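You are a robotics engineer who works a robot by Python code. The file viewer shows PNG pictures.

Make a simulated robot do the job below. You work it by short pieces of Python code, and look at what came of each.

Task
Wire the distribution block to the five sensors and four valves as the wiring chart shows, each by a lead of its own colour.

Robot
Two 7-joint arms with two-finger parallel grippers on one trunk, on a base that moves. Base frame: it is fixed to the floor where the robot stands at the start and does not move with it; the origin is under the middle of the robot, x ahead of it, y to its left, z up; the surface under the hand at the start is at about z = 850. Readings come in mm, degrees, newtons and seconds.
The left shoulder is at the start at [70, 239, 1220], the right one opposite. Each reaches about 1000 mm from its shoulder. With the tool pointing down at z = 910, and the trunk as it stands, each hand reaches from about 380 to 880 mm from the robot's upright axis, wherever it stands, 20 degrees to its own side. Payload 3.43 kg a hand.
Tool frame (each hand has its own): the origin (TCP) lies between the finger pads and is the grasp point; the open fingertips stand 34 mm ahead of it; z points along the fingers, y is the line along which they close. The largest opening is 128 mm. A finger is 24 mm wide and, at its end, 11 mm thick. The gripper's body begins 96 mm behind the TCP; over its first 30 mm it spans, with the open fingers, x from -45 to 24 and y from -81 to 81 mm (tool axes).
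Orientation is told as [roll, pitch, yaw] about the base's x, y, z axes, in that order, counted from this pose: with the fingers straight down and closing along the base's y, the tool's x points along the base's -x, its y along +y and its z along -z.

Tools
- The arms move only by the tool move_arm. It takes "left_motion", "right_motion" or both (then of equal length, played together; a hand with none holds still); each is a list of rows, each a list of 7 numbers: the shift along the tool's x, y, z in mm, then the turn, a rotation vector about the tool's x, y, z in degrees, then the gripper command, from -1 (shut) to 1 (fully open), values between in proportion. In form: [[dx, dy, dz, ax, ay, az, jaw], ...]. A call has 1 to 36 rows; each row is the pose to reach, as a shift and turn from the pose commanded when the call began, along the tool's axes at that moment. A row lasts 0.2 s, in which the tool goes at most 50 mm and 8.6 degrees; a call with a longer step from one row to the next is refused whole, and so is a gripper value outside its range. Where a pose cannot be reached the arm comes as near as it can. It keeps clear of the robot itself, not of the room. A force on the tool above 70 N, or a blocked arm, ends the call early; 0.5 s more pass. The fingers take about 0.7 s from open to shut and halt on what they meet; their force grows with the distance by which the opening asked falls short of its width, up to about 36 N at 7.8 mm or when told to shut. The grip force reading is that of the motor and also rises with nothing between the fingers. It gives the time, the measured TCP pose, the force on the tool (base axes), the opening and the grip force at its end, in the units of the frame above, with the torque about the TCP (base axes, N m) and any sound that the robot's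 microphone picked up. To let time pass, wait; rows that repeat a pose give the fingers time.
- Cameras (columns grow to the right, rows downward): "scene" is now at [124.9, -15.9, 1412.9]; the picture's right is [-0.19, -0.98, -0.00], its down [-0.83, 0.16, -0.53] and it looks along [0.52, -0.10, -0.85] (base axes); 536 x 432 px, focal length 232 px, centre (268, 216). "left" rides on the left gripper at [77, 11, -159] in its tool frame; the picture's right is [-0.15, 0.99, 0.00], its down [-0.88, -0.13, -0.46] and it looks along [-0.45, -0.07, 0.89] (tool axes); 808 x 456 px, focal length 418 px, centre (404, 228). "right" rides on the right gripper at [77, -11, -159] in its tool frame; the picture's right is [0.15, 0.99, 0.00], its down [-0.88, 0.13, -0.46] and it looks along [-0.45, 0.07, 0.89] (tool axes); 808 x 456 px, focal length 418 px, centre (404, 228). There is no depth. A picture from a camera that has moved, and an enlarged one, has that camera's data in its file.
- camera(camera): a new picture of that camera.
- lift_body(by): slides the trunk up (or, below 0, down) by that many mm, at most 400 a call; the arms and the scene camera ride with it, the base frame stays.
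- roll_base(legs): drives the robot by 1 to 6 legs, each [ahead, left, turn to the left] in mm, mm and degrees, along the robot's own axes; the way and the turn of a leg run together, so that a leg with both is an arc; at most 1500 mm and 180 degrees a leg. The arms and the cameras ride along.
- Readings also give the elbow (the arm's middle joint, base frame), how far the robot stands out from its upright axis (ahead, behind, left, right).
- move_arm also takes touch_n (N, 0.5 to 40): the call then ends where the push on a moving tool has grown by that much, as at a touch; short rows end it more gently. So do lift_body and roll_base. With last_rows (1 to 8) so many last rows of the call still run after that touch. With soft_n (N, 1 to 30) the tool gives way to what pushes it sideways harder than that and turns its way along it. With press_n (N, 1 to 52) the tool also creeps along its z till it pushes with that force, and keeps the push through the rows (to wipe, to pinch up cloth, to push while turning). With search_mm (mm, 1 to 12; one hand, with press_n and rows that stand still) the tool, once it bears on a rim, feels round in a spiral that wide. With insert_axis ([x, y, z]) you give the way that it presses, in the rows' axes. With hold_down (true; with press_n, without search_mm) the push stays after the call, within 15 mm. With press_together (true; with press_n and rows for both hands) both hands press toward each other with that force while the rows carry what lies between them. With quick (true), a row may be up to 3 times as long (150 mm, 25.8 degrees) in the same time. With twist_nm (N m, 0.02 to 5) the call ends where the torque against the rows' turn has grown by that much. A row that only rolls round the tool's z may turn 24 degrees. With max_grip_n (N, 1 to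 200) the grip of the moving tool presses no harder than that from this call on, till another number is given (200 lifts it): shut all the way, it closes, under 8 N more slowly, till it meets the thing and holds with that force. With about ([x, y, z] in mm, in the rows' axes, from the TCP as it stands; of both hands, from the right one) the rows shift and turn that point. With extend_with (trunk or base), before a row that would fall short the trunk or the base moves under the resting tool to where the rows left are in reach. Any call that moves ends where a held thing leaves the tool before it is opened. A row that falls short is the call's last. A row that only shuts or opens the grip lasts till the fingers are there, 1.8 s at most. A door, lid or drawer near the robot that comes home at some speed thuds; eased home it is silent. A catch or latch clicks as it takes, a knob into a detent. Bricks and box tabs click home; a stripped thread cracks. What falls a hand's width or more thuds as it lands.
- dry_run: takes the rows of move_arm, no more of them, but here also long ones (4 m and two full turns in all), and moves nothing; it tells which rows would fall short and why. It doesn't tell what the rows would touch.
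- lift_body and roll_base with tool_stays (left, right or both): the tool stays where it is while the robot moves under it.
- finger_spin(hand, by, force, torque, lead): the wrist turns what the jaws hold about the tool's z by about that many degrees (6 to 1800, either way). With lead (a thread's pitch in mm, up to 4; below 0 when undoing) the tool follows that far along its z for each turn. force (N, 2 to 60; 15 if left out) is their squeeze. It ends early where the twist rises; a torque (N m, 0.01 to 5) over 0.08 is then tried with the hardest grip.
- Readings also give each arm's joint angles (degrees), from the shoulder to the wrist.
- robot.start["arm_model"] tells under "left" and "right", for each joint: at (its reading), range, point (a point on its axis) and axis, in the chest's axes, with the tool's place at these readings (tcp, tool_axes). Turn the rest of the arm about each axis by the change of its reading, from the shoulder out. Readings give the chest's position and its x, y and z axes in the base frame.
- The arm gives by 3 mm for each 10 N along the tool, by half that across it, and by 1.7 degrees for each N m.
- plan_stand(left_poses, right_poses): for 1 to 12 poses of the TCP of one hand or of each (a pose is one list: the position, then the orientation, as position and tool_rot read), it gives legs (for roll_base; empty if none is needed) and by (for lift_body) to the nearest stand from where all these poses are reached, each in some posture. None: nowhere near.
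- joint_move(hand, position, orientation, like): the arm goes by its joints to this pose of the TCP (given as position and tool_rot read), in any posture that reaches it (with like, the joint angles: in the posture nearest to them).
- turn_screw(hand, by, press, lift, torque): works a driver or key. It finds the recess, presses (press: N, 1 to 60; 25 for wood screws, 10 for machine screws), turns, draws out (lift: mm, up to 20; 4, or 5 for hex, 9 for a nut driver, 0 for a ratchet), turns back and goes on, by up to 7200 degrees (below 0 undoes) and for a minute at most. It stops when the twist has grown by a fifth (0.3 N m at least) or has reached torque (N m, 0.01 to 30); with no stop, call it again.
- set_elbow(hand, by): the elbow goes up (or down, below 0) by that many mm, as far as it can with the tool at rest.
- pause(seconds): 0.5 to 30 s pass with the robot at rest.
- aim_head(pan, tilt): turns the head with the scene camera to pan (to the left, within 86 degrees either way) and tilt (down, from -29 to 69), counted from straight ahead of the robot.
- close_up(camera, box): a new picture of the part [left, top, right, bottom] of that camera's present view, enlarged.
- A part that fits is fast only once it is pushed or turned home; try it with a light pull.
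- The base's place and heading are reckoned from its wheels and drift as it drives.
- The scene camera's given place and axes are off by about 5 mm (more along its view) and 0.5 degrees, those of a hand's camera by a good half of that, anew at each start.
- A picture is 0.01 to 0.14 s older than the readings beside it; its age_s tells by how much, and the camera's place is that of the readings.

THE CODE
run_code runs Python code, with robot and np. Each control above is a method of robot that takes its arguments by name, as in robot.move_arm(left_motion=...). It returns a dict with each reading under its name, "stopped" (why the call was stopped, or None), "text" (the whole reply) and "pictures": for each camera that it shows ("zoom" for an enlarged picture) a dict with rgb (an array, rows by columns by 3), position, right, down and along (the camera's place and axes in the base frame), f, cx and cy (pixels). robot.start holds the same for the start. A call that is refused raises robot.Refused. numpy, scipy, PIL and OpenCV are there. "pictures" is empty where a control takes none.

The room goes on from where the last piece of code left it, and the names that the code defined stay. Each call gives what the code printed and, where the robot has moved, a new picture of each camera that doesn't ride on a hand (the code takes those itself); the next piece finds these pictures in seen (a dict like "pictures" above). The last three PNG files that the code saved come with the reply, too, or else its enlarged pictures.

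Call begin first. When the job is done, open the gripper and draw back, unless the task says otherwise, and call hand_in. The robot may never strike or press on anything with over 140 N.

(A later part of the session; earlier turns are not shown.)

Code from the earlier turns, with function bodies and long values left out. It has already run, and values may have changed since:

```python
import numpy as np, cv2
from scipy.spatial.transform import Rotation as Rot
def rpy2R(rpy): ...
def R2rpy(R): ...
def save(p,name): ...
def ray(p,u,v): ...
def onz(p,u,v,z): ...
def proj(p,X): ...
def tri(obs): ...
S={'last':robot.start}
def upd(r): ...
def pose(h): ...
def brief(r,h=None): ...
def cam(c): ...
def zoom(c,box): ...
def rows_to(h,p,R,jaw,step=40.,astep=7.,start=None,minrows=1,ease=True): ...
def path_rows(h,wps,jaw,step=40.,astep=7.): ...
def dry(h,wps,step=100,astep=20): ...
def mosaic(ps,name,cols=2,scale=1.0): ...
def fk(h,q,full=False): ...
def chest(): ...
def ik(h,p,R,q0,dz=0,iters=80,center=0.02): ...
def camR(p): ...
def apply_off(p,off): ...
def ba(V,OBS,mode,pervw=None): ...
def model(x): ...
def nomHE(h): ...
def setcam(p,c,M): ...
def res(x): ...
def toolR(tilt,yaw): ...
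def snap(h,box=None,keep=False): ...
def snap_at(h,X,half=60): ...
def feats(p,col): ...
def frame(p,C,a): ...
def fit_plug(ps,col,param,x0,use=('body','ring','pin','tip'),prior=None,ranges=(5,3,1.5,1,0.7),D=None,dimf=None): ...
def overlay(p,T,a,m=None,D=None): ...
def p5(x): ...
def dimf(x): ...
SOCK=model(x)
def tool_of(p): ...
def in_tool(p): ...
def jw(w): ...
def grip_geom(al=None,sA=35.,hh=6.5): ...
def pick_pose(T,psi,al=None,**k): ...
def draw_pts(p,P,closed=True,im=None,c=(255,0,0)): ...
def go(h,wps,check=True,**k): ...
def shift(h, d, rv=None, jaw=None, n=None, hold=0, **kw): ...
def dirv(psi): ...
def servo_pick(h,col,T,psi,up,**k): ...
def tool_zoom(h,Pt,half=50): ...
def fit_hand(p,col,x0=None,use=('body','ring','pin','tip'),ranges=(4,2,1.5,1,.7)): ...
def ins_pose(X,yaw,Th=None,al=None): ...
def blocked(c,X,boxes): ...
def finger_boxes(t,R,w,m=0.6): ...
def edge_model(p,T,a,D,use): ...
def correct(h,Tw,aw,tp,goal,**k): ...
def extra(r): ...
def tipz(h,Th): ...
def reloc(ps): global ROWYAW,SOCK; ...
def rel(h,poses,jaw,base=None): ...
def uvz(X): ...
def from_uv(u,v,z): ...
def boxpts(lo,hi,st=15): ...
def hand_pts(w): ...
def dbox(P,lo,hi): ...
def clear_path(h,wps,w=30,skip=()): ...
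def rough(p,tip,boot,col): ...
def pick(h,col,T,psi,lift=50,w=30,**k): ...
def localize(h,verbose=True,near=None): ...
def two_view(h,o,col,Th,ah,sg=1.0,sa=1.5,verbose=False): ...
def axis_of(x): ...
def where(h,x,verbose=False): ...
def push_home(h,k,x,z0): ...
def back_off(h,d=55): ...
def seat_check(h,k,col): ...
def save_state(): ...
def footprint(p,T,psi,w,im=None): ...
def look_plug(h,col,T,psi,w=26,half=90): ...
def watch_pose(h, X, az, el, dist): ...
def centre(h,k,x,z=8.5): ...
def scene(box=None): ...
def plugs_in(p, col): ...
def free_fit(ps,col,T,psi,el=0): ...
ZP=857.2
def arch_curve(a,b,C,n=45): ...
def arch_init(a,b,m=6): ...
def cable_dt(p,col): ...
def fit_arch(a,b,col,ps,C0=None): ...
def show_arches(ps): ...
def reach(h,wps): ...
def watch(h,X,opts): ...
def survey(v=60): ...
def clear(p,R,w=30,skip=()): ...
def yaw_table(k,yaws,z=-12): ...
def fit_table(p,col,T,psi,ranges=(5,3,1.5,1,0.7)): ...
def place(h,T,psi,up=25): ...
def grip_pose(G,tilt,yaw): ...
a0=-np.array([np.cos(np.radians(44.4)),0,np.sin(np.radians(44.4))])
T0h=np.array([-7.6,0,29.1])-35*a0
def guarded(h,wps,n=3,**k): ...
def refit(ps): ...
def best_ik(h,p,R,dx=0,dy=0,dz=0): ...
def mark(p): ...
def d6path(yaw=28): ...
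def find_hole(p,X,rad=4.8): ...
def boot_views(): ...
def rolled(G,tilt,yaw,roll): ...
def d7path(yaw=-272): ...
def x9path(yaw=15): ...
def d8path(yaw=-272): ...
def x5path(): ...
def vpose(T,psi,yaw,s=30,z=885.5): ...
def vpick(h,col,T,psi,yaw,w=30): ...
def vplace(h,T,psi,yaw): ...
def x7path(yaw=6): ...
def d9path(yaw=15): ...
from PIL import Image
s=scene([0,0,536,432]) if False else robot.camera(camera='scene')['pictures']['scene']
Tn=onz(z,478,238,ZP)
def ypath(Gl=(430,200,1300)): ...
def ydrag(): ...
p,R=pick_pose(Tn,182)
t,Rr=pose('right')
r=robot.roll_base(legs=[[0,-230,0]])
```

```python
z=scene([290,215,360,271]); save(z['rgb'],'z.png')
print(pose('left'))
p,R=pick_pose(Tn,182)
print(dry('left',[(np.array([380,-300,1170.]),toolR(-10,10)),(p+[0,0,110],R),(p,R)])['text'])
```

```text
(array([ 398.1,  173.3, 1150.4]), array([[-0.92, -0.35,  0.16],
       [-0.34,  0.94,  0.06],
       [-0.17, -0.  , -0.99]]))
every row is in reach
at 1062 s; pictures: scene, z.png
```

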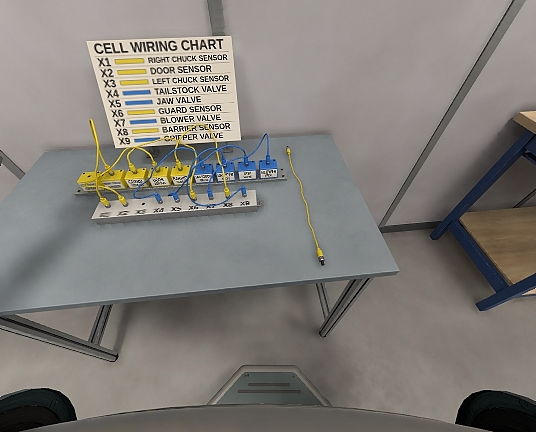

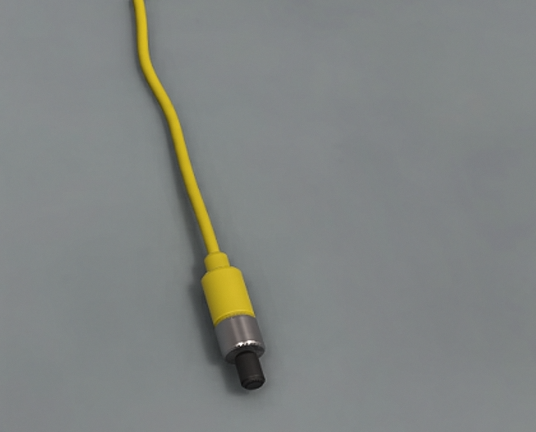

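```python
T=onz(z,254,385,ZP); B=onz(z,215,258,ZP); psi=np.degrees(np.arctan2(*(T-B)[1::-1]))%360; print(T,psi)
p,R=pick_pose(T,psi)
go('left',[(np.array([380,-300,1180.]),toolR(-10,10)),(p+[0,0,200],toolR(-25,psi+180)),(p+[0,0,87],R)],jaw=jw(40),quiet=True); shift('left',[0,0,0],hold=1)
T,psi,im=look_plug('left','y',T,psi,28); save(im,'a.png')
```

```text
[ 339.33 -583.84  857.2 ] 187.81734557361912
plug [ 338.58 -584.95  857.2 ] 187.7 39 / 41
at 1069 s; pictures: scene, a.png
```

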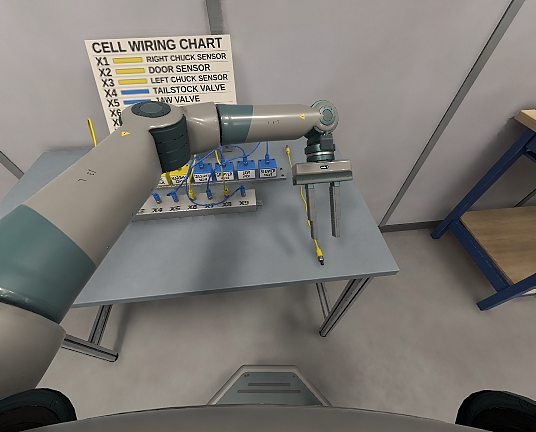

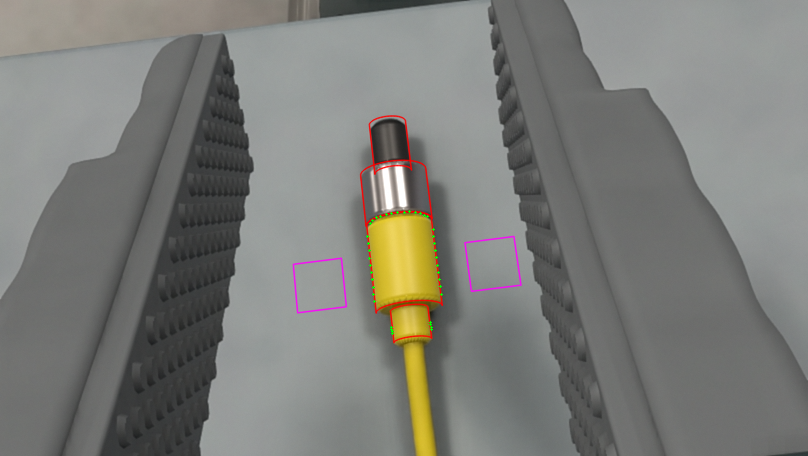

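```python
print(S['last']['left_elbow'],S['last']['left_joint angles'])
el=np.array(S['last']['left_elbow'])
assert el[2]>1130 or el[0]<400
im=pick('left','y',T,psi,w=28,lift=60); save(im,'a.png')
print(S['last']['left_elbow'],S['last']['left_joint angles'])
Image.fromarray(snap('left')['rgb']).save('l.png')
```

```text
[410.0, -250.8, 1183.7] [86.9, -2.1, -97.1, 69.0, -46.8, 92.8, -103.5]
plug [ 337.25 -584.54  857.2 ] 187.2 41 / 41 move [  0.62  -0.89 -25.58] [ 0.24 -0.09 -0.78]
plug [ 338.28 -583.34  857.2 ] 187.2 36 / 41 move [-1.3   0.81 -6.63] [-0.05  0.18  0.22]
touch True corner z 849.6 [-0.4, -0.6, 1.1]
grip 13.2 35.9 [0.0, 0.9, 0.2]
lifted 13.0 [0.1, -0.6, -0.2]
[409.4, -251.8, 1167.5] [84.5, -2.4, -97.4, 68.1, -48.9, 92.1, -104.7]
at 1078 s; pictures: scene, a.png, l.png
```

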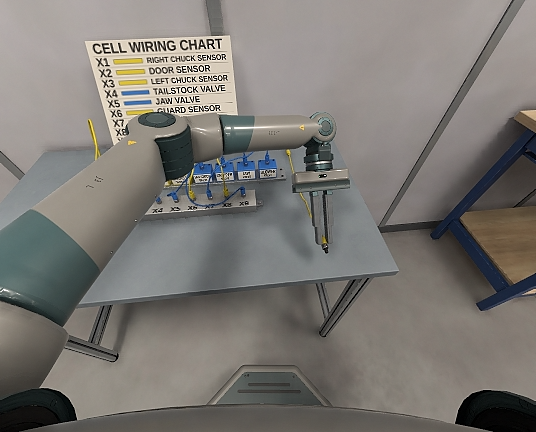

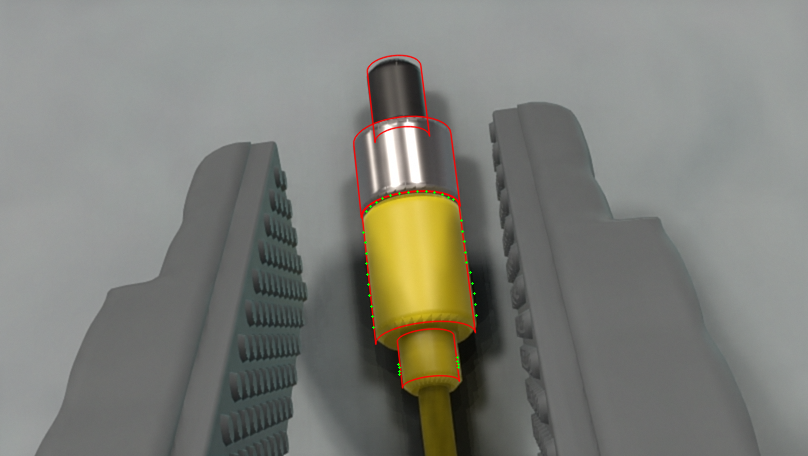

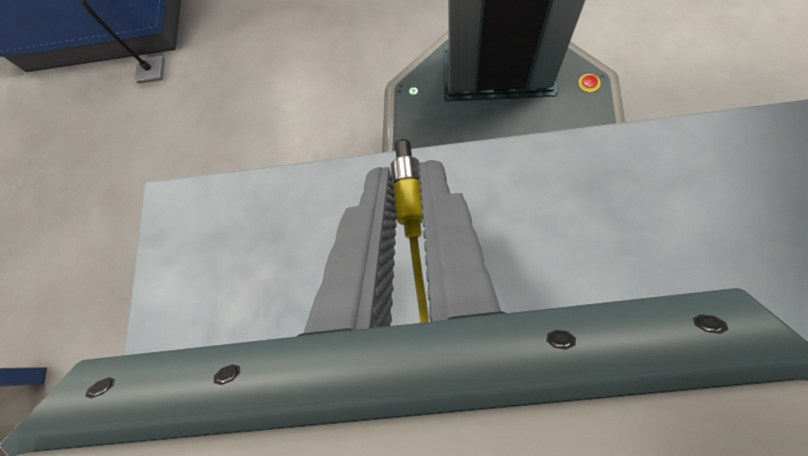

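```python
r=go('left',[grip_pose([380,-590,1080],-28,7),grip_pose([360,-595,1220],-20,15)],step=20,astep=5,quiet=True); r=shift('left',[0,0,0],hold=1); print(r['left_force'],r.get('heard'),r['left_joint angles'])
z=scene([150,60,420,277]); save(z['rgb'],'z.png')
Image.fromarray(snap('left')['rgb']).save('l.png')
```

```text
[-0.3, 0.3, 0.4] None [117.9, -1.3, -87.1, 78.3, -43.1, 94.4, -81.3]
at 1082 s; pictures: scene, z.png, l.png
```

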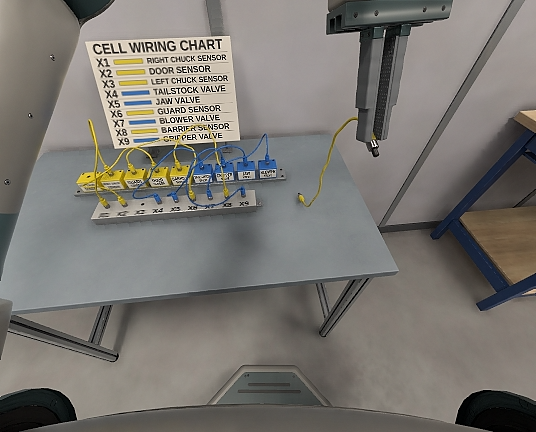

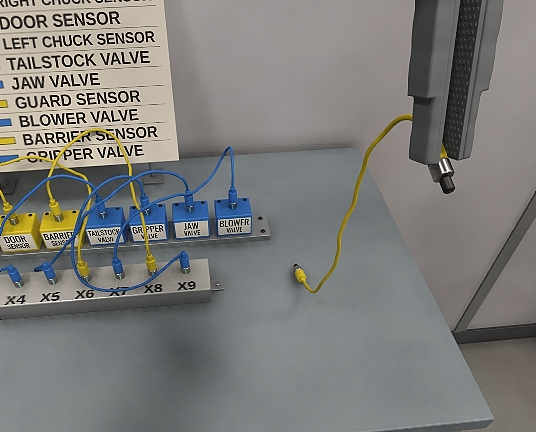

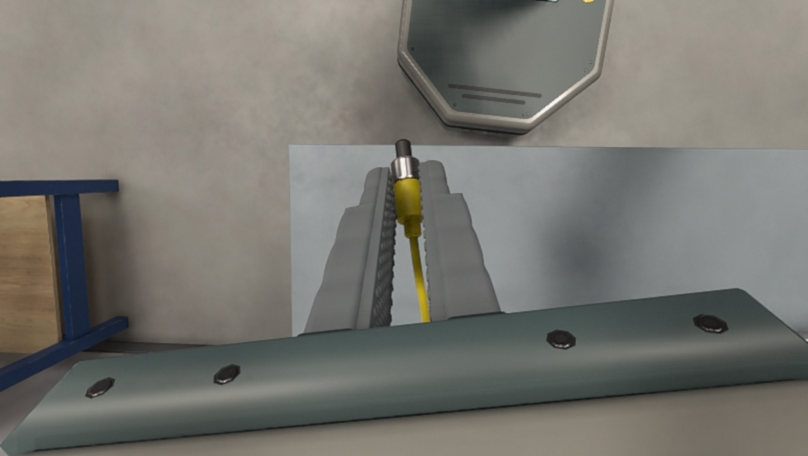

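```python
print(onz(z,297,268,ZP))
r=go('left',[grip_pose([310,-540,1225],-20,50),grip_pose([320,-470,1225],-20,85)],step=15,astep=5,quiet=True); r=shift('left',[0,0,0],hold=1); print(r['left_force'],r.get('heard'),r['left_joint angles'])
z=scene([150,60,420,277]); save(z['rgb'],'z.png')
```

```text
[ 598.58 -544.19  857.2 ]
[-0.1, -0.3, -1.3] None [137.1, 24.5, -100.9, 115.7, -42.9, 62.7, -12.9]
at 1088 s; pictures: scene, z.png
```

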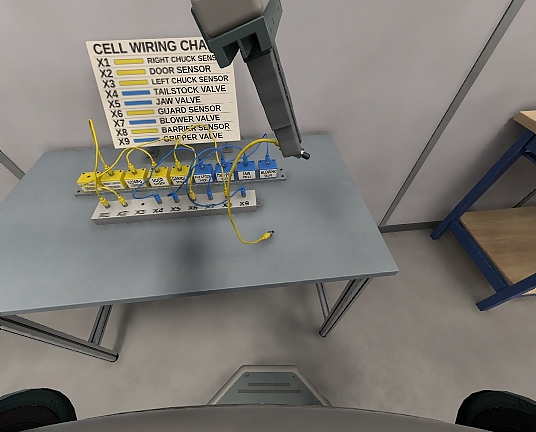

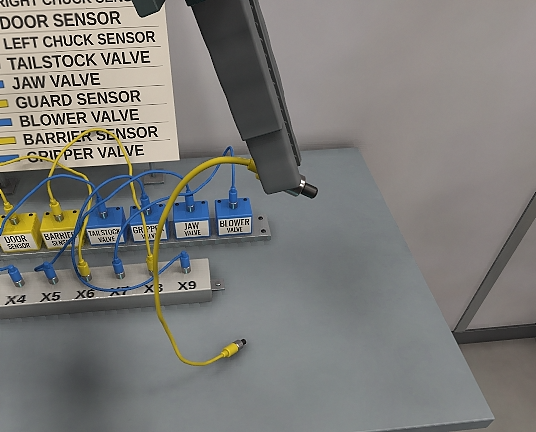

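```python
r=go('left',[grip_pose([385,-480,1225],-20,85)],step=15,astep=5,quiet=True)
r=robot.roll_base(legs=[[0,230,0]]); S['last']=r; print(r['stopped'],r['robot x, y, heading'],r['left_position'],r['left_force'],r.get('heard'))
z=scene([100,60,400,301]); save(z['rgb'],'z.png')
def d1path(yaw=285): return [grip_pose([454,-197,1225],-20,130),grip_pose([490,-100,1225],-15,175),grip_pose([470,20,1200],-5,210),grip_pose([480,150,1170],10,240),grip_pose([540,250,1100],30,265),grip_pose([610,220,1030],45,280),ins_pose(SOCK['D1']+[0,0,22],yaw)]
print(dry('left',d1path()+[ins_pose(SOCK['D1']+[0,0,-15],285)],step=60,astep=15)['text']); print(clear_path('left',d1path(),15))
```

```text
None [-89.6, -215.4, 0.1] [382.3, -251.2, 1254.9] [-0.2, -0.2, -0.6] None
every row is in reach
{'fdev': 40, 'fX2': 54}
at 1093 s; pictures: scene, z.png
```

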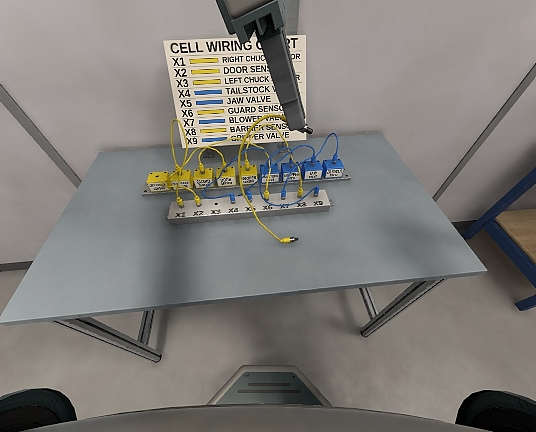

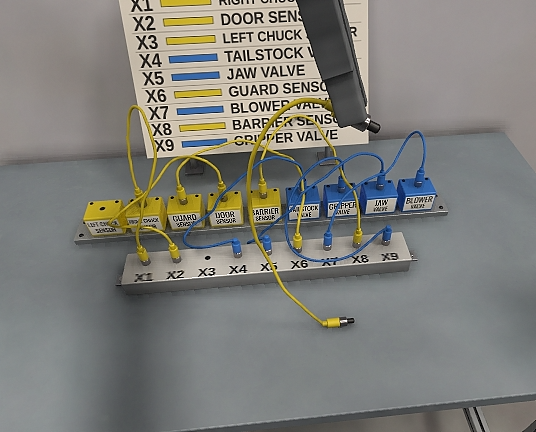

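```python
W=d1path()
r=go('left',W[:3],step=15,astep=5,quiet=True); r=shift('left',[0,0,0],hold=1); print(r['left_force'],r.get('heard'),r['left_joint angles'])
z=scene([80,40,380,281]); save(z['rgb'],'z.png')
Image.fromarray(snap('left')['rgb']).save('l.png')
```

```text
[0.3, 0.1, -0.1] None [140.9, 36.8, -124.2, 102.0, -56.6, 83.3, 81.2]
at 1100 s; pictures: scene, z.png, l.png
```

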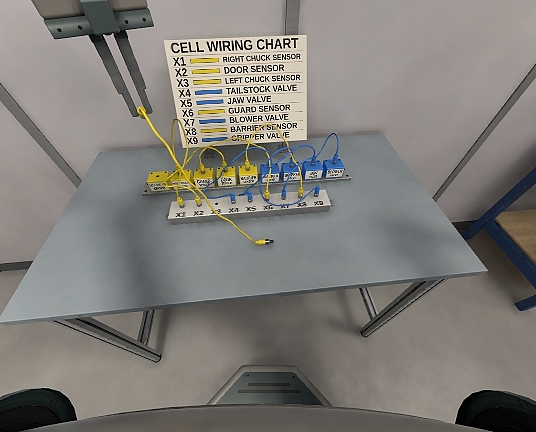

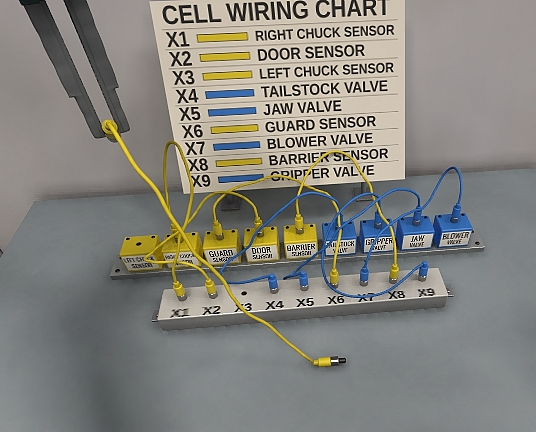

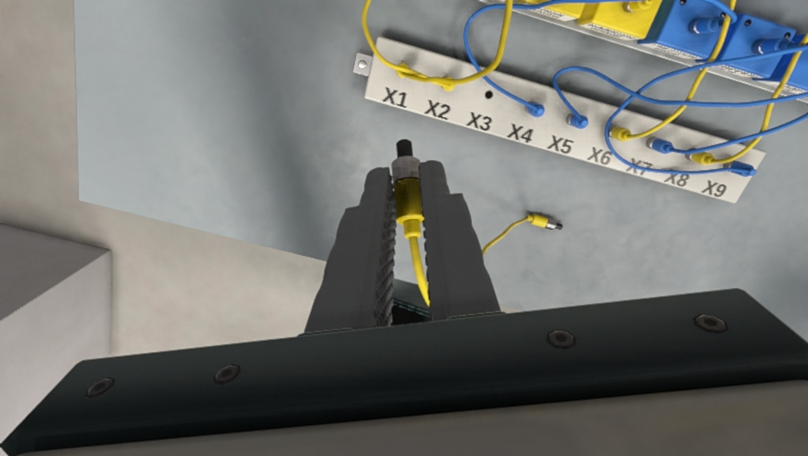

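```python
print(onz(z,346,360,ZP))
r=go('left',W[3:5],step=15,astep=5,quiet=True); r=shift('left',[0,0,0],hold=1); print(r['left_force'],r.get('heard'),r['left_joint angles'])
z=scene([60,40,360,281]); save(z['rgb'],'z.png')
Image.fromarray(snap('left')['rgb']).save('l.png')
```

```text
[ 409.61 -228.52  857.2 ]
[0.7, 0.2, -0.3] None [118.5, 56.3, -122.5, 63.2, -42.9, 91.2, 86.8]
at 1106 s; pictures: scene, z.png, l.png
```

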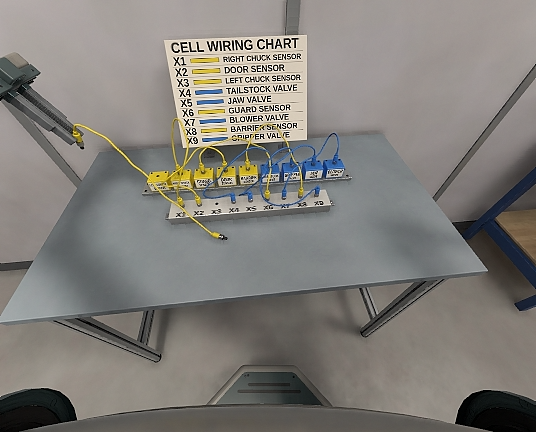

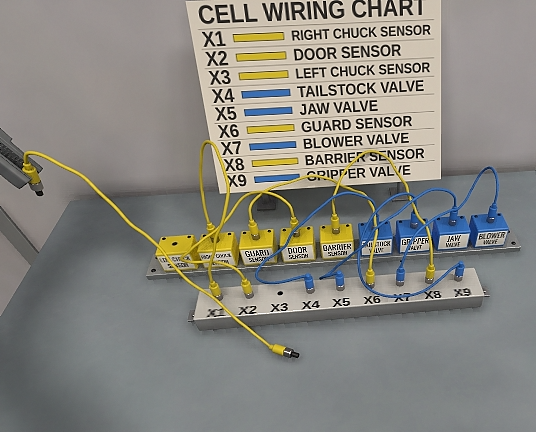

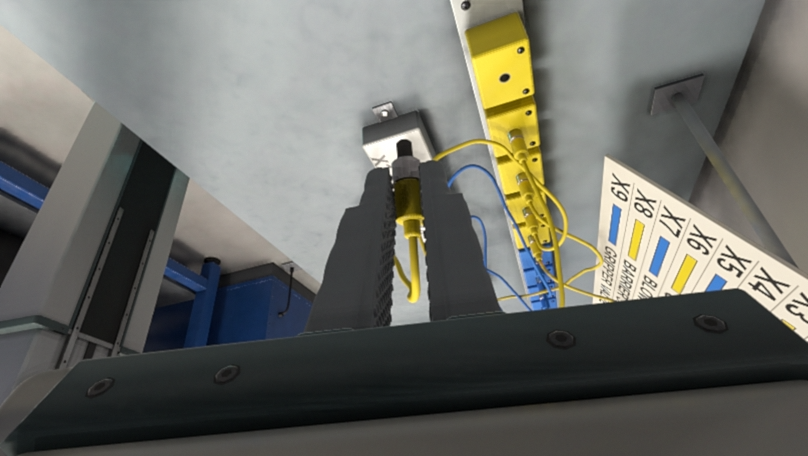

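```python
print(onz(z,298,355,ZP))
p1=snap('left'); print(proj(p1,SOCK['D1']),find_hole(p1,SOCK['D1']))
r=guarded('left',W[5:6]); r=shift('left',[0,0,0],hold=1); print(r['left_force'],r.get('heard'))
p2=snap('left'); print(proj(p2,SOCK['D1']),find_hole(p2,SOCK['D1']))
z=scene([60,60,360,301]); save(z['rgb'],'z.png')
Image.fromarray(p2['rgb']).save('l.png')
```

```text
[417.76 -94.13 857.2 ]
[509.64  79.58] (array([504.72,  77.99]), np.float64(4.389583333333338))
[-0.1, 0.3, -0.3] None
[415.54  86.77] None
at 1111 s; pictures: scene, z.png, l.png
```

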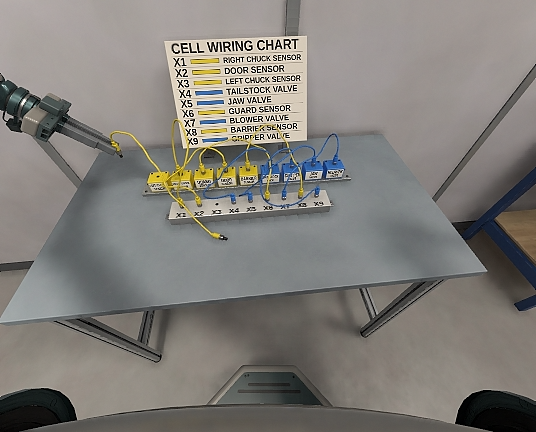

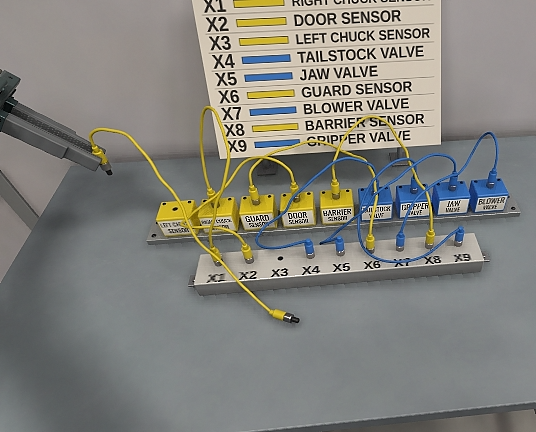

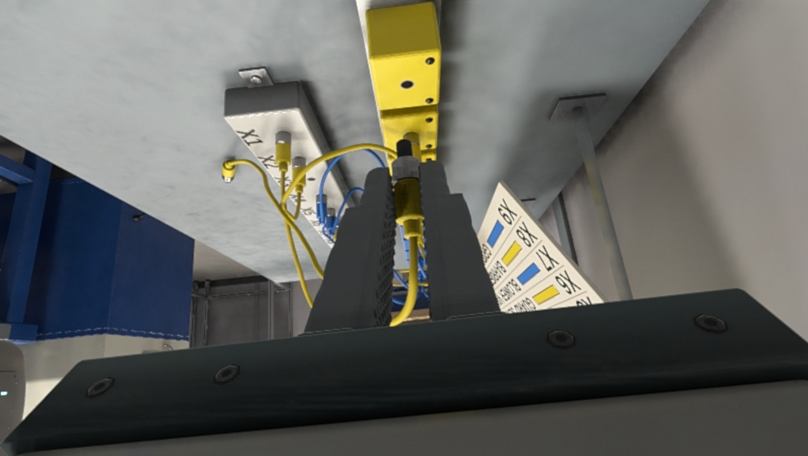

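```python
d1=onz(p1,504.72,77.99,SOCK['D1'][2])-SOCK['D1']; d2=onz(p2,407,85,SOCK['D1'][2])-SOCK['D1']; print(d1,d2)
SOCK0={k:v.copy() for k,v in SOCK.items()}
dd=(d1+d2)/2; SOCK={k:v+dd for k,v in SOCK.items()}
for az,el,d in [(-135,45,330),(-150,45,350),(-120,50,350),(-160,50,380),(180,50,350)]:
    wp=watch_pose('right',(SOCK['D1']+SOCK['X3'])/2,az,el,d); print(az,el,d,wp[0],reach('right',[wp]),clear_path('right',[wp],128))
```

```text
[-4.4   2.99  0.  ] [-6.68  2.49  0.  ]
-135 45 330 [ 494.71  -17.85 1013.16] True {'fplug': 57, 'fX1': 26, 'fX6': 54, 'fX2': 33}
-150 45 350 [ 467.78   -1.62 1027.31] True {'fX1': 35, 'fX2': 51}
-120 50 350 [ 513.85  -38.42 1037.19] True {'fX1': 29, 'fX6': 56, 'fX8': 59, 'fX2': 58}
-160 50 380 [ 453.68   15.44 1060.17] True {'fX1': 47}
180 50 350 [ 468.66   59.28 1037.19] True {'fX1': 34, 'fX2': 51}
at 1111 s; pictures: scene
```

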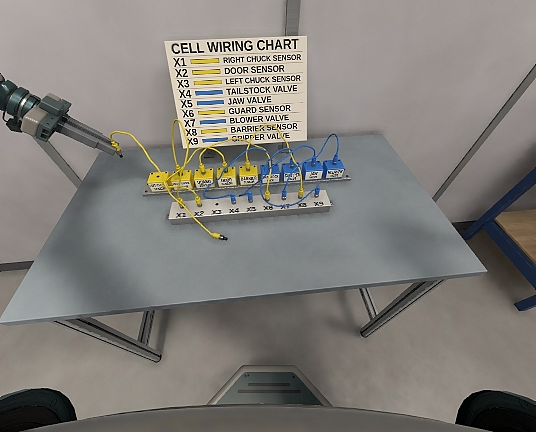

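```python
wp=watch_pose('right',(SOCK['D1']+SOCK['X3'])/2,-160,48,480); print(wp[0],clear_path('right',[(np.array([370,-400,1190.]),toolR(15,5)),wp],128))
go('right',[(np.array([370,-400,1190.]),toolR(15,5)),wp],jaw=1.0,quiet=True); shift('right',[0,0,0],hold=1)
p3=snap('right'); p4=snap('left')
Image.fromarray(p3['rgb']).save('r.png')
n=reloc([p1,p2,p3,p4]); print(SOCK['D1'],SOCK['X3'])
```

```text
[ 385.46   -9.4  1129.97] {}
reloc [1.98 0.07 0.33] 5 holes [[-0.37  0.07  0.09 -0.02 -0.06 -0.01]
 [ 0.87 -0.05 -0.02  0.01  0.07  0.02]
 [ 0.27  0.08 -1.65 -0.04  0.22  0.01]
 [ 0.32  0.24  0.07 -0.03  0.04  0.01]]
[625.96 152.02 907.44] [527.46 -53.02 882.34]
at 1117 s; pictures: scene, r.png
```

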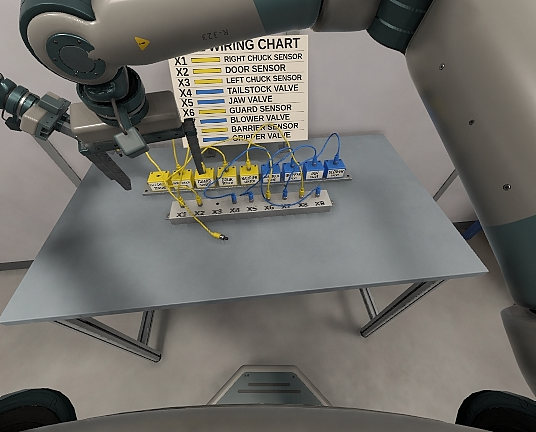

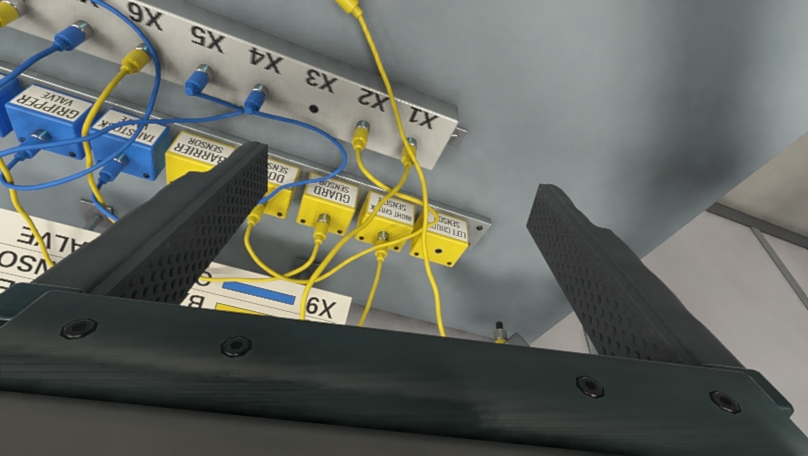

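```python
r=guarded('left',[ins_pose(SOCK['D1']+[0,0,18],285)]); r=shift('left',[0,0,0],hold=1); print(r['left_force'],r.get('heard'))
Image.fromarray(snap('left')['rgb']).save('l.png')
Image.fromarray(snap('right')['rgb']).save('r.png')
z=scene([100,110,320,287]); save(z['rgb'],'z.png')
```

```text
[0.1, -0.1, 0.2] None
at 1123 s; pictures: scene, l.png, r.png, z.png
```

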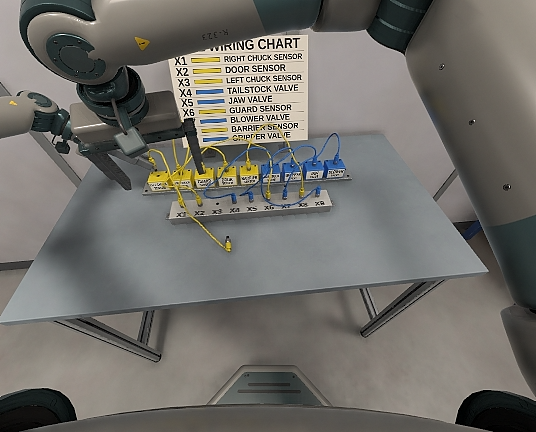

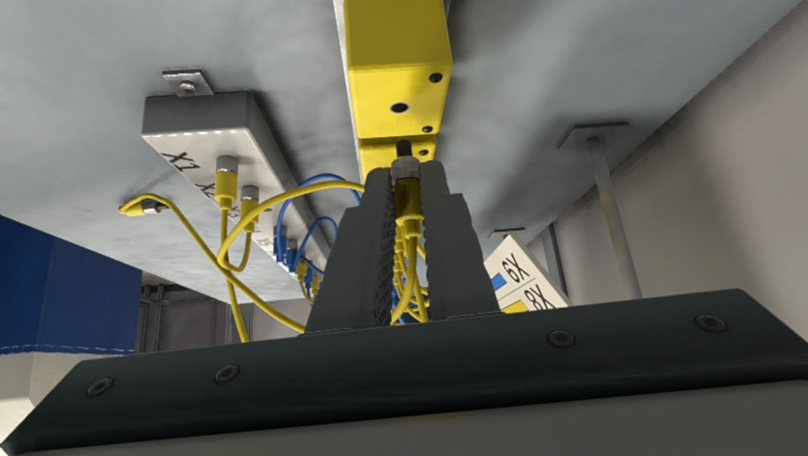

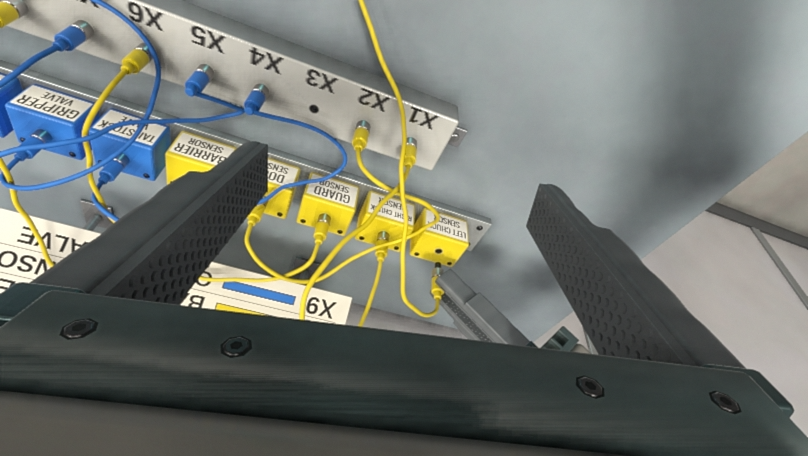

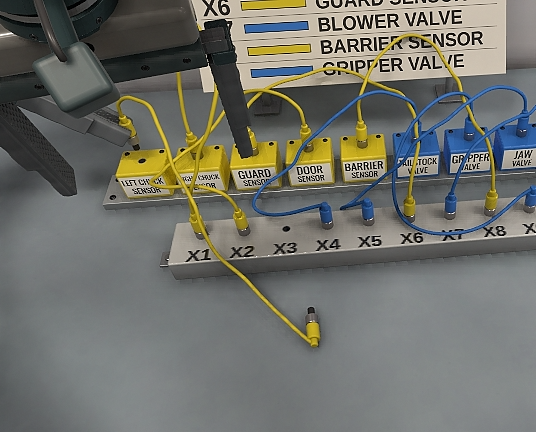

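```python
shift('left',[0,0,-3],hold=1)
x,Tw,aw,ims,tp=two_view('left','right','y',T0h,a0,sg=0.4,sa=0.6,verbose=True)
x2,Tw2,aw2,ims2,tp=two_view('left','scene','y',T0h,a0,sg=0.4,sa=0.6,verbose=True)
print(SOCK['D1'])
mosaic(ims+ims2[1:],'m.png')
```

```text
loc left ['D1'] [ 1.19 -0.23 -0.05  0.02  0.04  0.01] rms 0.01
loc right ['D1', 'X3'] [ 0.25  0.08 -1.43 -0.04  0.2   0.  ] rms 0.09
in hand [17.13 -0.43 54.17 44.16 -0.12] G [-7.98 -0.36 29.78] 64 / 68 0.05 world [626.56 151.06 924.52] [ 0.4 -0.5]
loc left ['D1'] [ 1.2  -0.24 -0.05  0.02  0.04  0.01] rms 0.01
loc scene ['D1', 'D1', 'X3'] [ 3.97  4.32  5.03 -0.19 -0.52 -0.02] rms 0.02
in hand [17.19 -0.47 53.93 44.   -0.57] G [-7.98 -0.12 29.62] 63 / 70 0.09 world [626.49 151.26 924.62] [ 0.9 -0.5]
[625.96 152.02 907.44]
at 1123 s; pictures: scene, m.png
```

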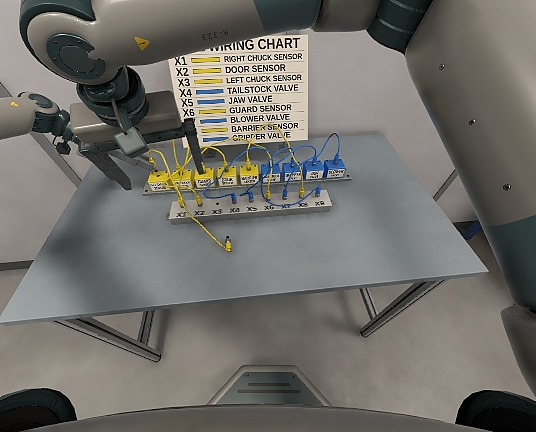

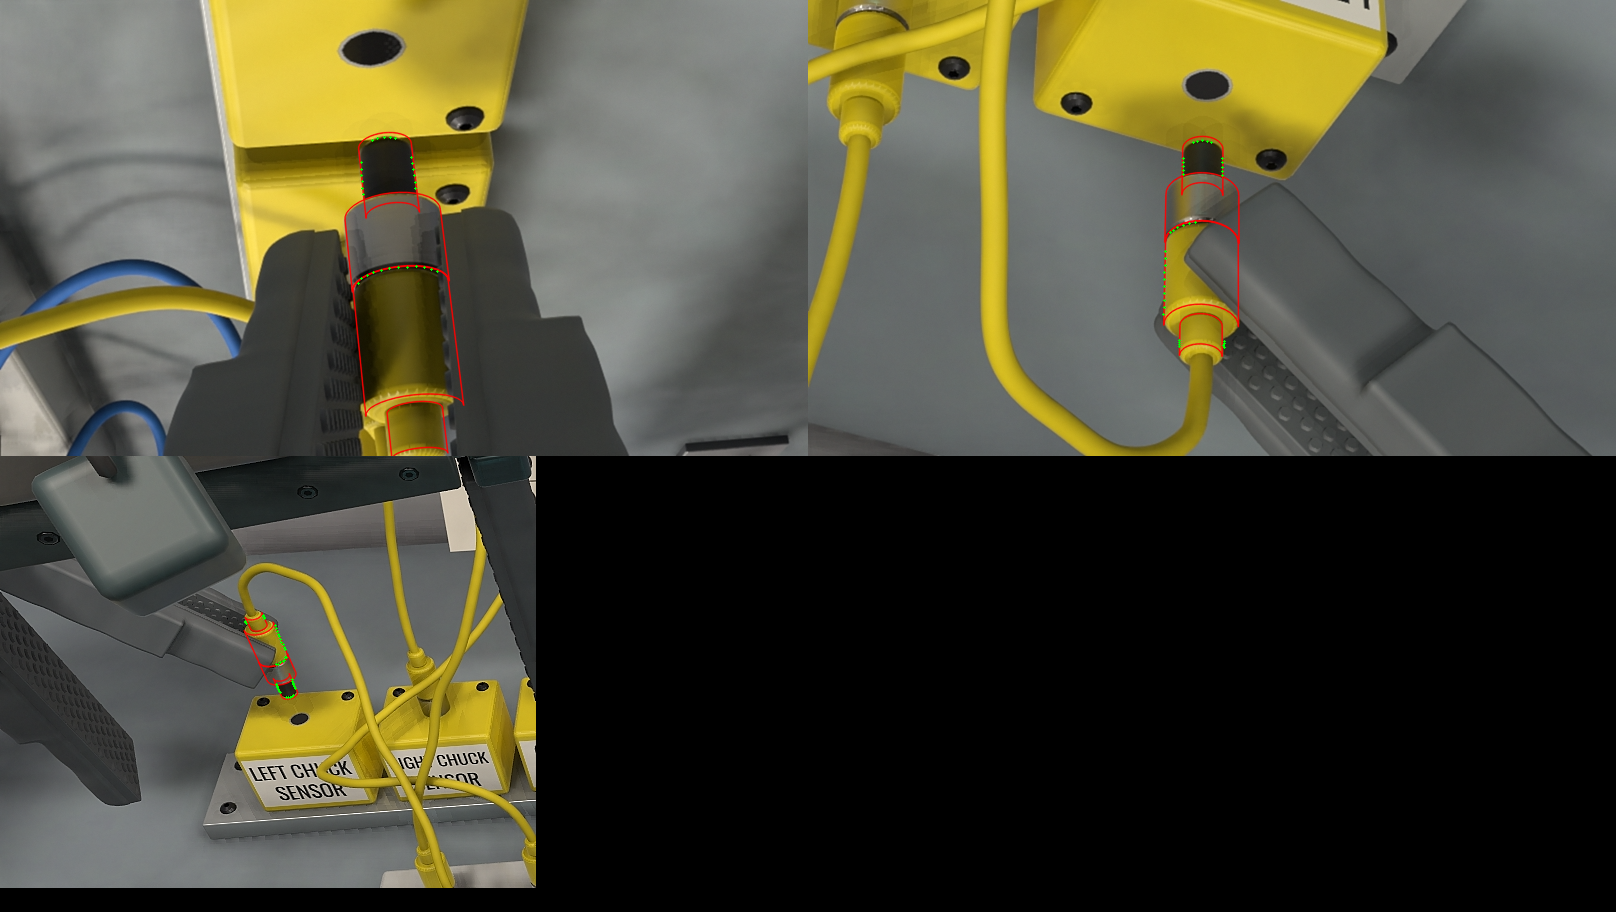

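```python
x[4]=-0.25
e=centre('left','D1',x)
push_home('left','D1',x,e[2])
t,Rr=pose('left'); guarded('left',[(t-Rr[:,2]*50,Rr)]); shift('left',[0,0,0],hold=1)
save(seat_check('left','D1','y'),'a.png')
z=scene([100,110,320,287]); save(z['rgb'],'z.png')
```

```text
off [ 0.35 -0.98  8.12] [-0.2 -0.3] holes 1
off [-0.26 -0.39  8.2 ] [-0.3 -0.4] holes 1
fed [-0.09  0.81 -2.62] [1.5, -0.1, 0.4] None None
  push [-0.68  0.12 -3.22] [2.04, -0.63, 3.18] 
  push [ 0.09  0.13 -5.84] [1.68, -0.1, 3.74] 
  push [-0.1  -0.31 -7.31] [1.53, 0.14, 4.07] 
  push [-0.24 -0.68 -7.57] [1.35, -0.33, 6.93] 
  push [-0.16 -0.03 -8.22] [0.45, 1.52, 9.98] 
  push [ -0.21  -0.16 -10.7 ] [0.54, 0.69, 10.81] 
  push [ -1.53  -0.98 -11.85] [1.03, 1.18, 9.25] snap
  push [  0.15  -1.38 -12.68] [1.33, 2.38, 12.7] 
pull [-0.37, -0.99, -3.42] depth [ -0.64  -1.66 -12.37]
at 1141 s; pictures: scene, a.png, z.png
```

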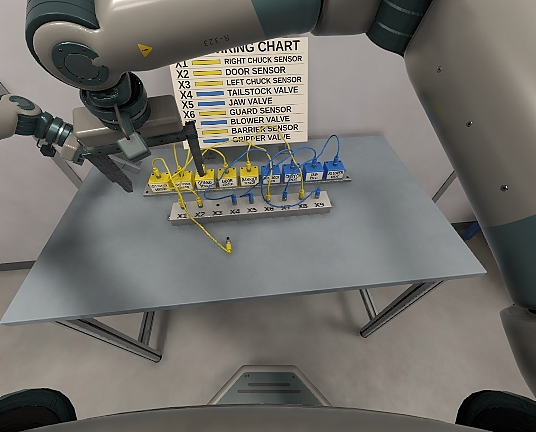

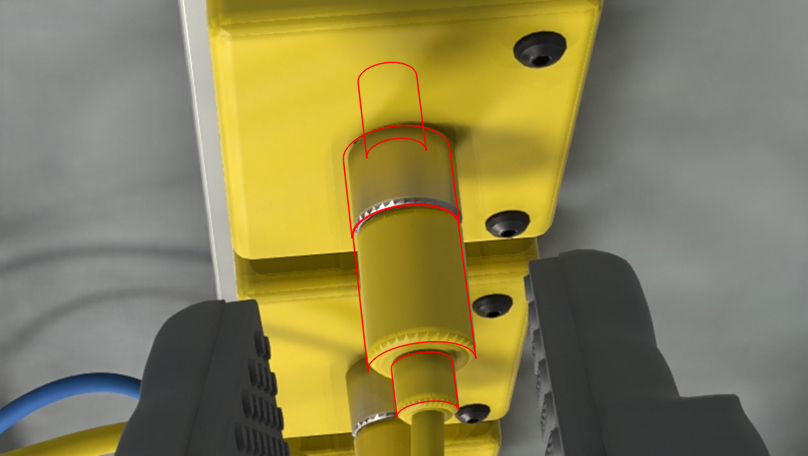

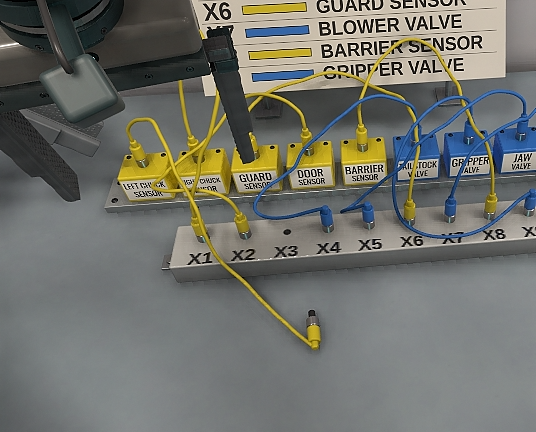

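```python
t,Rr=pose('left'); guarded('left',[(t+[-20,50,70],Rr)])
go('right',[(np.array([370,-400,1190.]),toolR(15,5)),(np.array([400,-700,1170.]),toolR(10,-20))],jaw=1.0,quiet=True); shift('right',[0,0,0],hold=1)
z=scene([185,205,265,269]); save(z['rgb'],'z.png')
z2=scene([100,90,400,331]); save(z2['rgb'],'z2.png')
```

```text
at 1150 s; pictures: scene, z.png, z2.png
```

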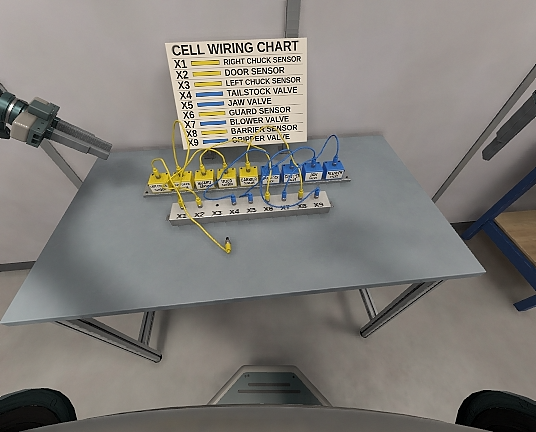

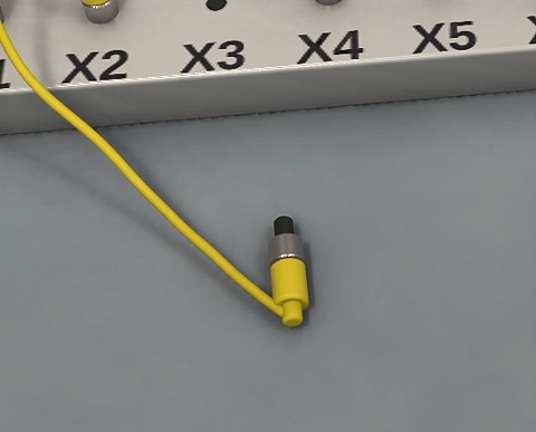

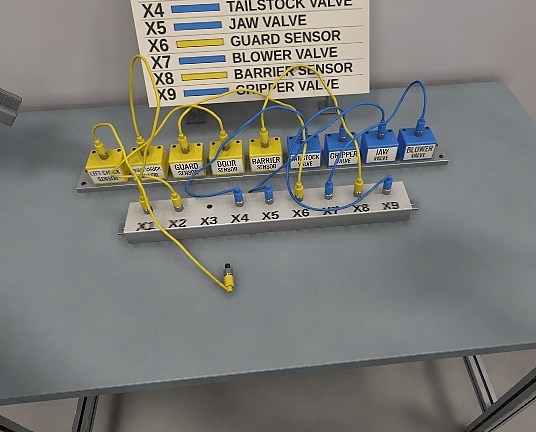

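```python
T=onz(z,283,220,ZP); B=onz(z,293,320,ZP); psi=np.degrees(np.arctan2(*(T-B)[1::-1])); print(T,B,psi)
psn=275; Pn=np.array([355,-85,ZP]); Tn=Pn+52*dirv(psn)
pv,Rv=vpose(T,psi,psi+180,s=15)
way=[(np.array([470,260,1130.]),toolR(20,255)),(np.array([380,80,1120.]),toolR(5,210)),(pv+[-20,0,170],Rv),(pv+[0,0,50],Rv)]
pn,Rn=vpose(Tn,psn,psn-180,s=15); pk,Rk=pick_pose(Tn,psn)
rest=[(pv,Rv),(pn+[0,0,10],Rn),(pn+[0,0,90],Rn),(pk+[0,0,80],Rk),(pk,Rk),(pk+[0,0,100],Rk),grip_pose([430,-90,1010],0,50),ins_pose(SOCK['X3']+[-20,0,60],10),ins_pose(SOCK['X3']+[0,0,-15],6)]
print(dry('left',way+rest,step=120,astep=25)['text']); print(clear_path('left',way+rest[:-1],30))
```

```text
[424.74 -93.27 857.2 ] [ 375.22 -103.63  857.2 ] 11.81086064529609
every row is in reach
{'fplug': 47, 'fX1': 49, 'bX1': 43, 'fX2': 41}
at 1150 s; pictures: scene
```

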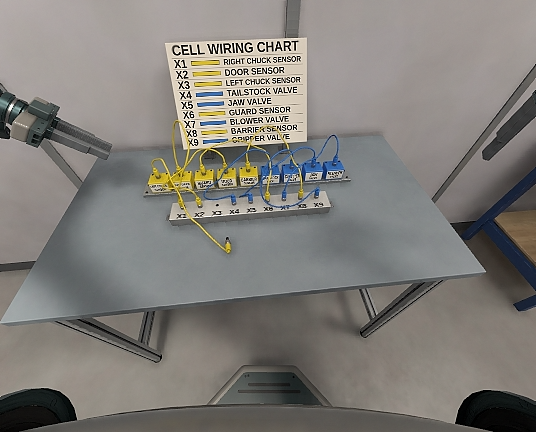

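```python
go('left',way,jaw=jw(40),quiet=True); shift('left',[0,0,0],hold=1)
def vfoot(pz,T,psi,s,w,im):
    import cv2
    im=np.ascontiguousarray(np.array(im)); a=dirv(psi); b=dirv(psi+90)
    for sg in(-1,1):
        q=[np.array(T)-a*(s+ds)+b*sg*l for ds,l in[(-12,w/2),(12,w/2),(12,w/2+11),(-12,w/2+11)]]
        cv2.polylines(im,[np.int32([proj(pz,[*x[:2],856]) for x in q])],True,(255,0,255),1)
    return im
pz=snap_at('left',T-25*dirv(psi),70); T,psi,info=fit_table(pz,'y',T,psi,ranges=(8,5,3,1.5,1,.7)); print(T,psi,info['inl'],info['n'])
save(vfoot(pz,T,psi,14,24,overlay(pz,*p5([*T,psi,0]),info['M'][0])),'a.png')
Image.fromarray(snap('left')['rgb']).save('l.png')
```

```text
[423.88 -92.   857.2 ] 11.214867770953093 36 38
at 1157 s; pictures: scene, a.png, l.png
```

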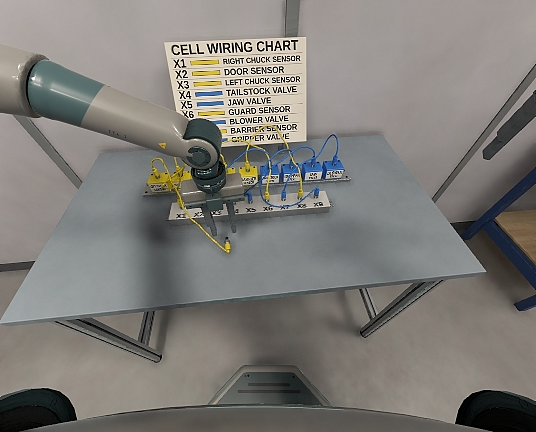

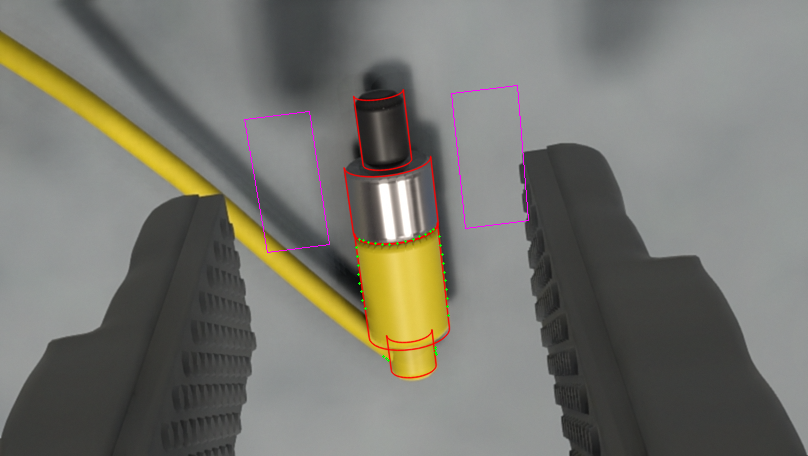

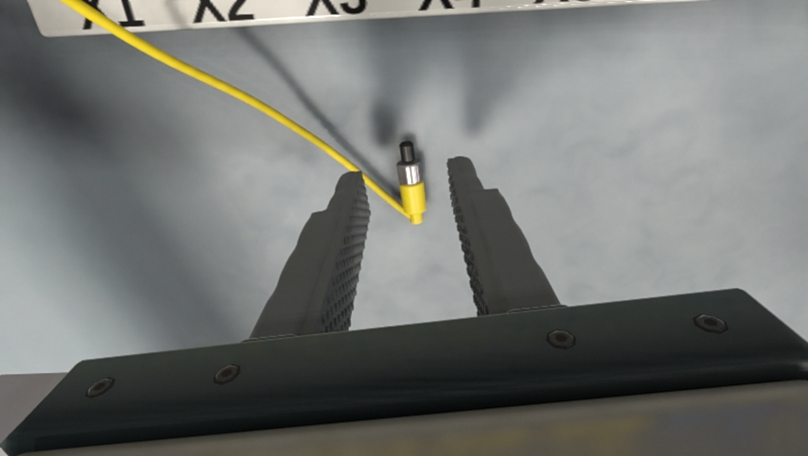

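```python
h='left'; sgr=12.5
for up in(20,8):
    pz=snap_at(h,T-25*dirv(psi),60); T,psi,info=fit_table(pz,'y',T,psi); t,Rr=tool_of(pz); p,R=vpose(T,psi,psi+180,s=sgr); d=p+[0,0,up]-1.0*dirv(psi+90)-t
    print('plug',T,round(psi,1),info['inl'],'/',info['n'],'move',d)
    assert info['inl']>=20 and np.linalg.norm(d[:2])<14
    r=shift(h,d,Rot.from_matrix(R@Rr.T).as_rotvec(degrees=True),jaw=jw(23),n=3,hold=2,touch_n=3); assert not r['stopped']
r=shift(h,[0,0,-12],n=12,touch_n=2.5); print('touch',bool(r['stopped']),pose(h)[0],r['left_width']); shift(h,[0,0,0.7])
pz=snap_at(h,T-25*dirv(psi),60); save(overlay(pz,*p5([*T,psi,0]),info['M'][0]),'a.png')
```

```text
plug [423.89 -91.98 857.2 ] 11.2 36 / 38 move [ -1.44  -1.35 -29.78]
plug [422.79 -92.76 857.2 ] 11.2 36 / 38 move [ -0.4    0.44 -13.39]
touch True [410.4 -95.1 887.6] 23.3
at 1162 s; pictures: scene, a.png
```

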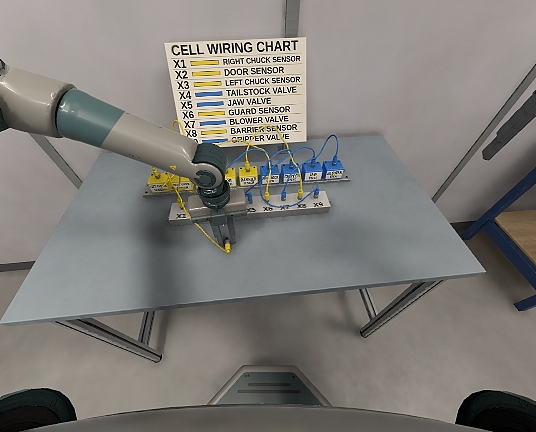

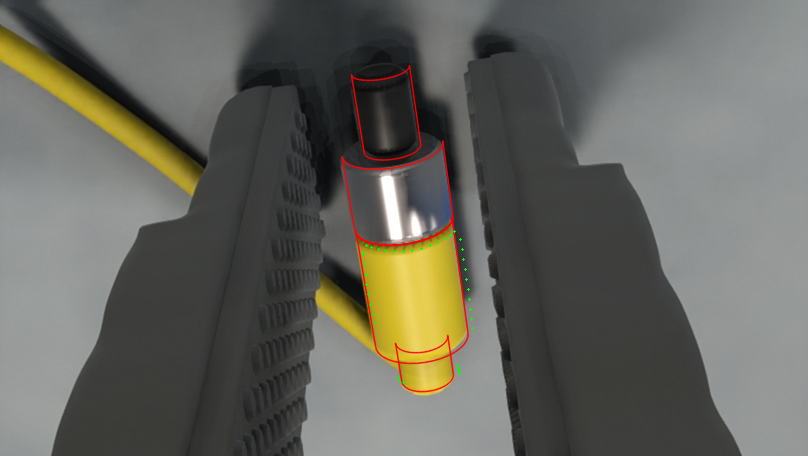

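```python
print(tool_of(pz)[0],pose(h)[0])
r=shift(h,[0,0,0],jaw=-1,hold=3); print('grip',r[h+'_width'],r[h+'_force'])
assert 11<r[h+'_width']<15.5
shift(h,[0,0,15],n=3,hold=1)
P0=T-52*dirv(psi); wps=[]
for f in np.linspace(0,1,7)[1:]:
    ps=psi+(psn-360-psi)*f; Pp=P0+(Pn-P0)*f; p,R=vpose(Pp+52*dirv(ps),ps,ps+180,s=sgr); wps.append((p+[0,0,15],R))
r=go(h,wps,step=10,astep=5,quiet=True); r=shift(h,[0,0,0],hold=1); print(r[h+'_width'],r[h+'_force'],r.get('heard'))
Image.fromarray(snap('left')['rgb']).save('l.png')
z=scene([150,170,300,291]); save(z['rgb'],'z.png')
```

```text
[410.63 -95.72 889.13] [410.6 -96.  889.4]
grip 13.5 [0.2, -0.3, 0.3]
13.5 [0.5, -0.2, -0.1] None
at 1170 s; pictures: scene, l.png, z.png
```

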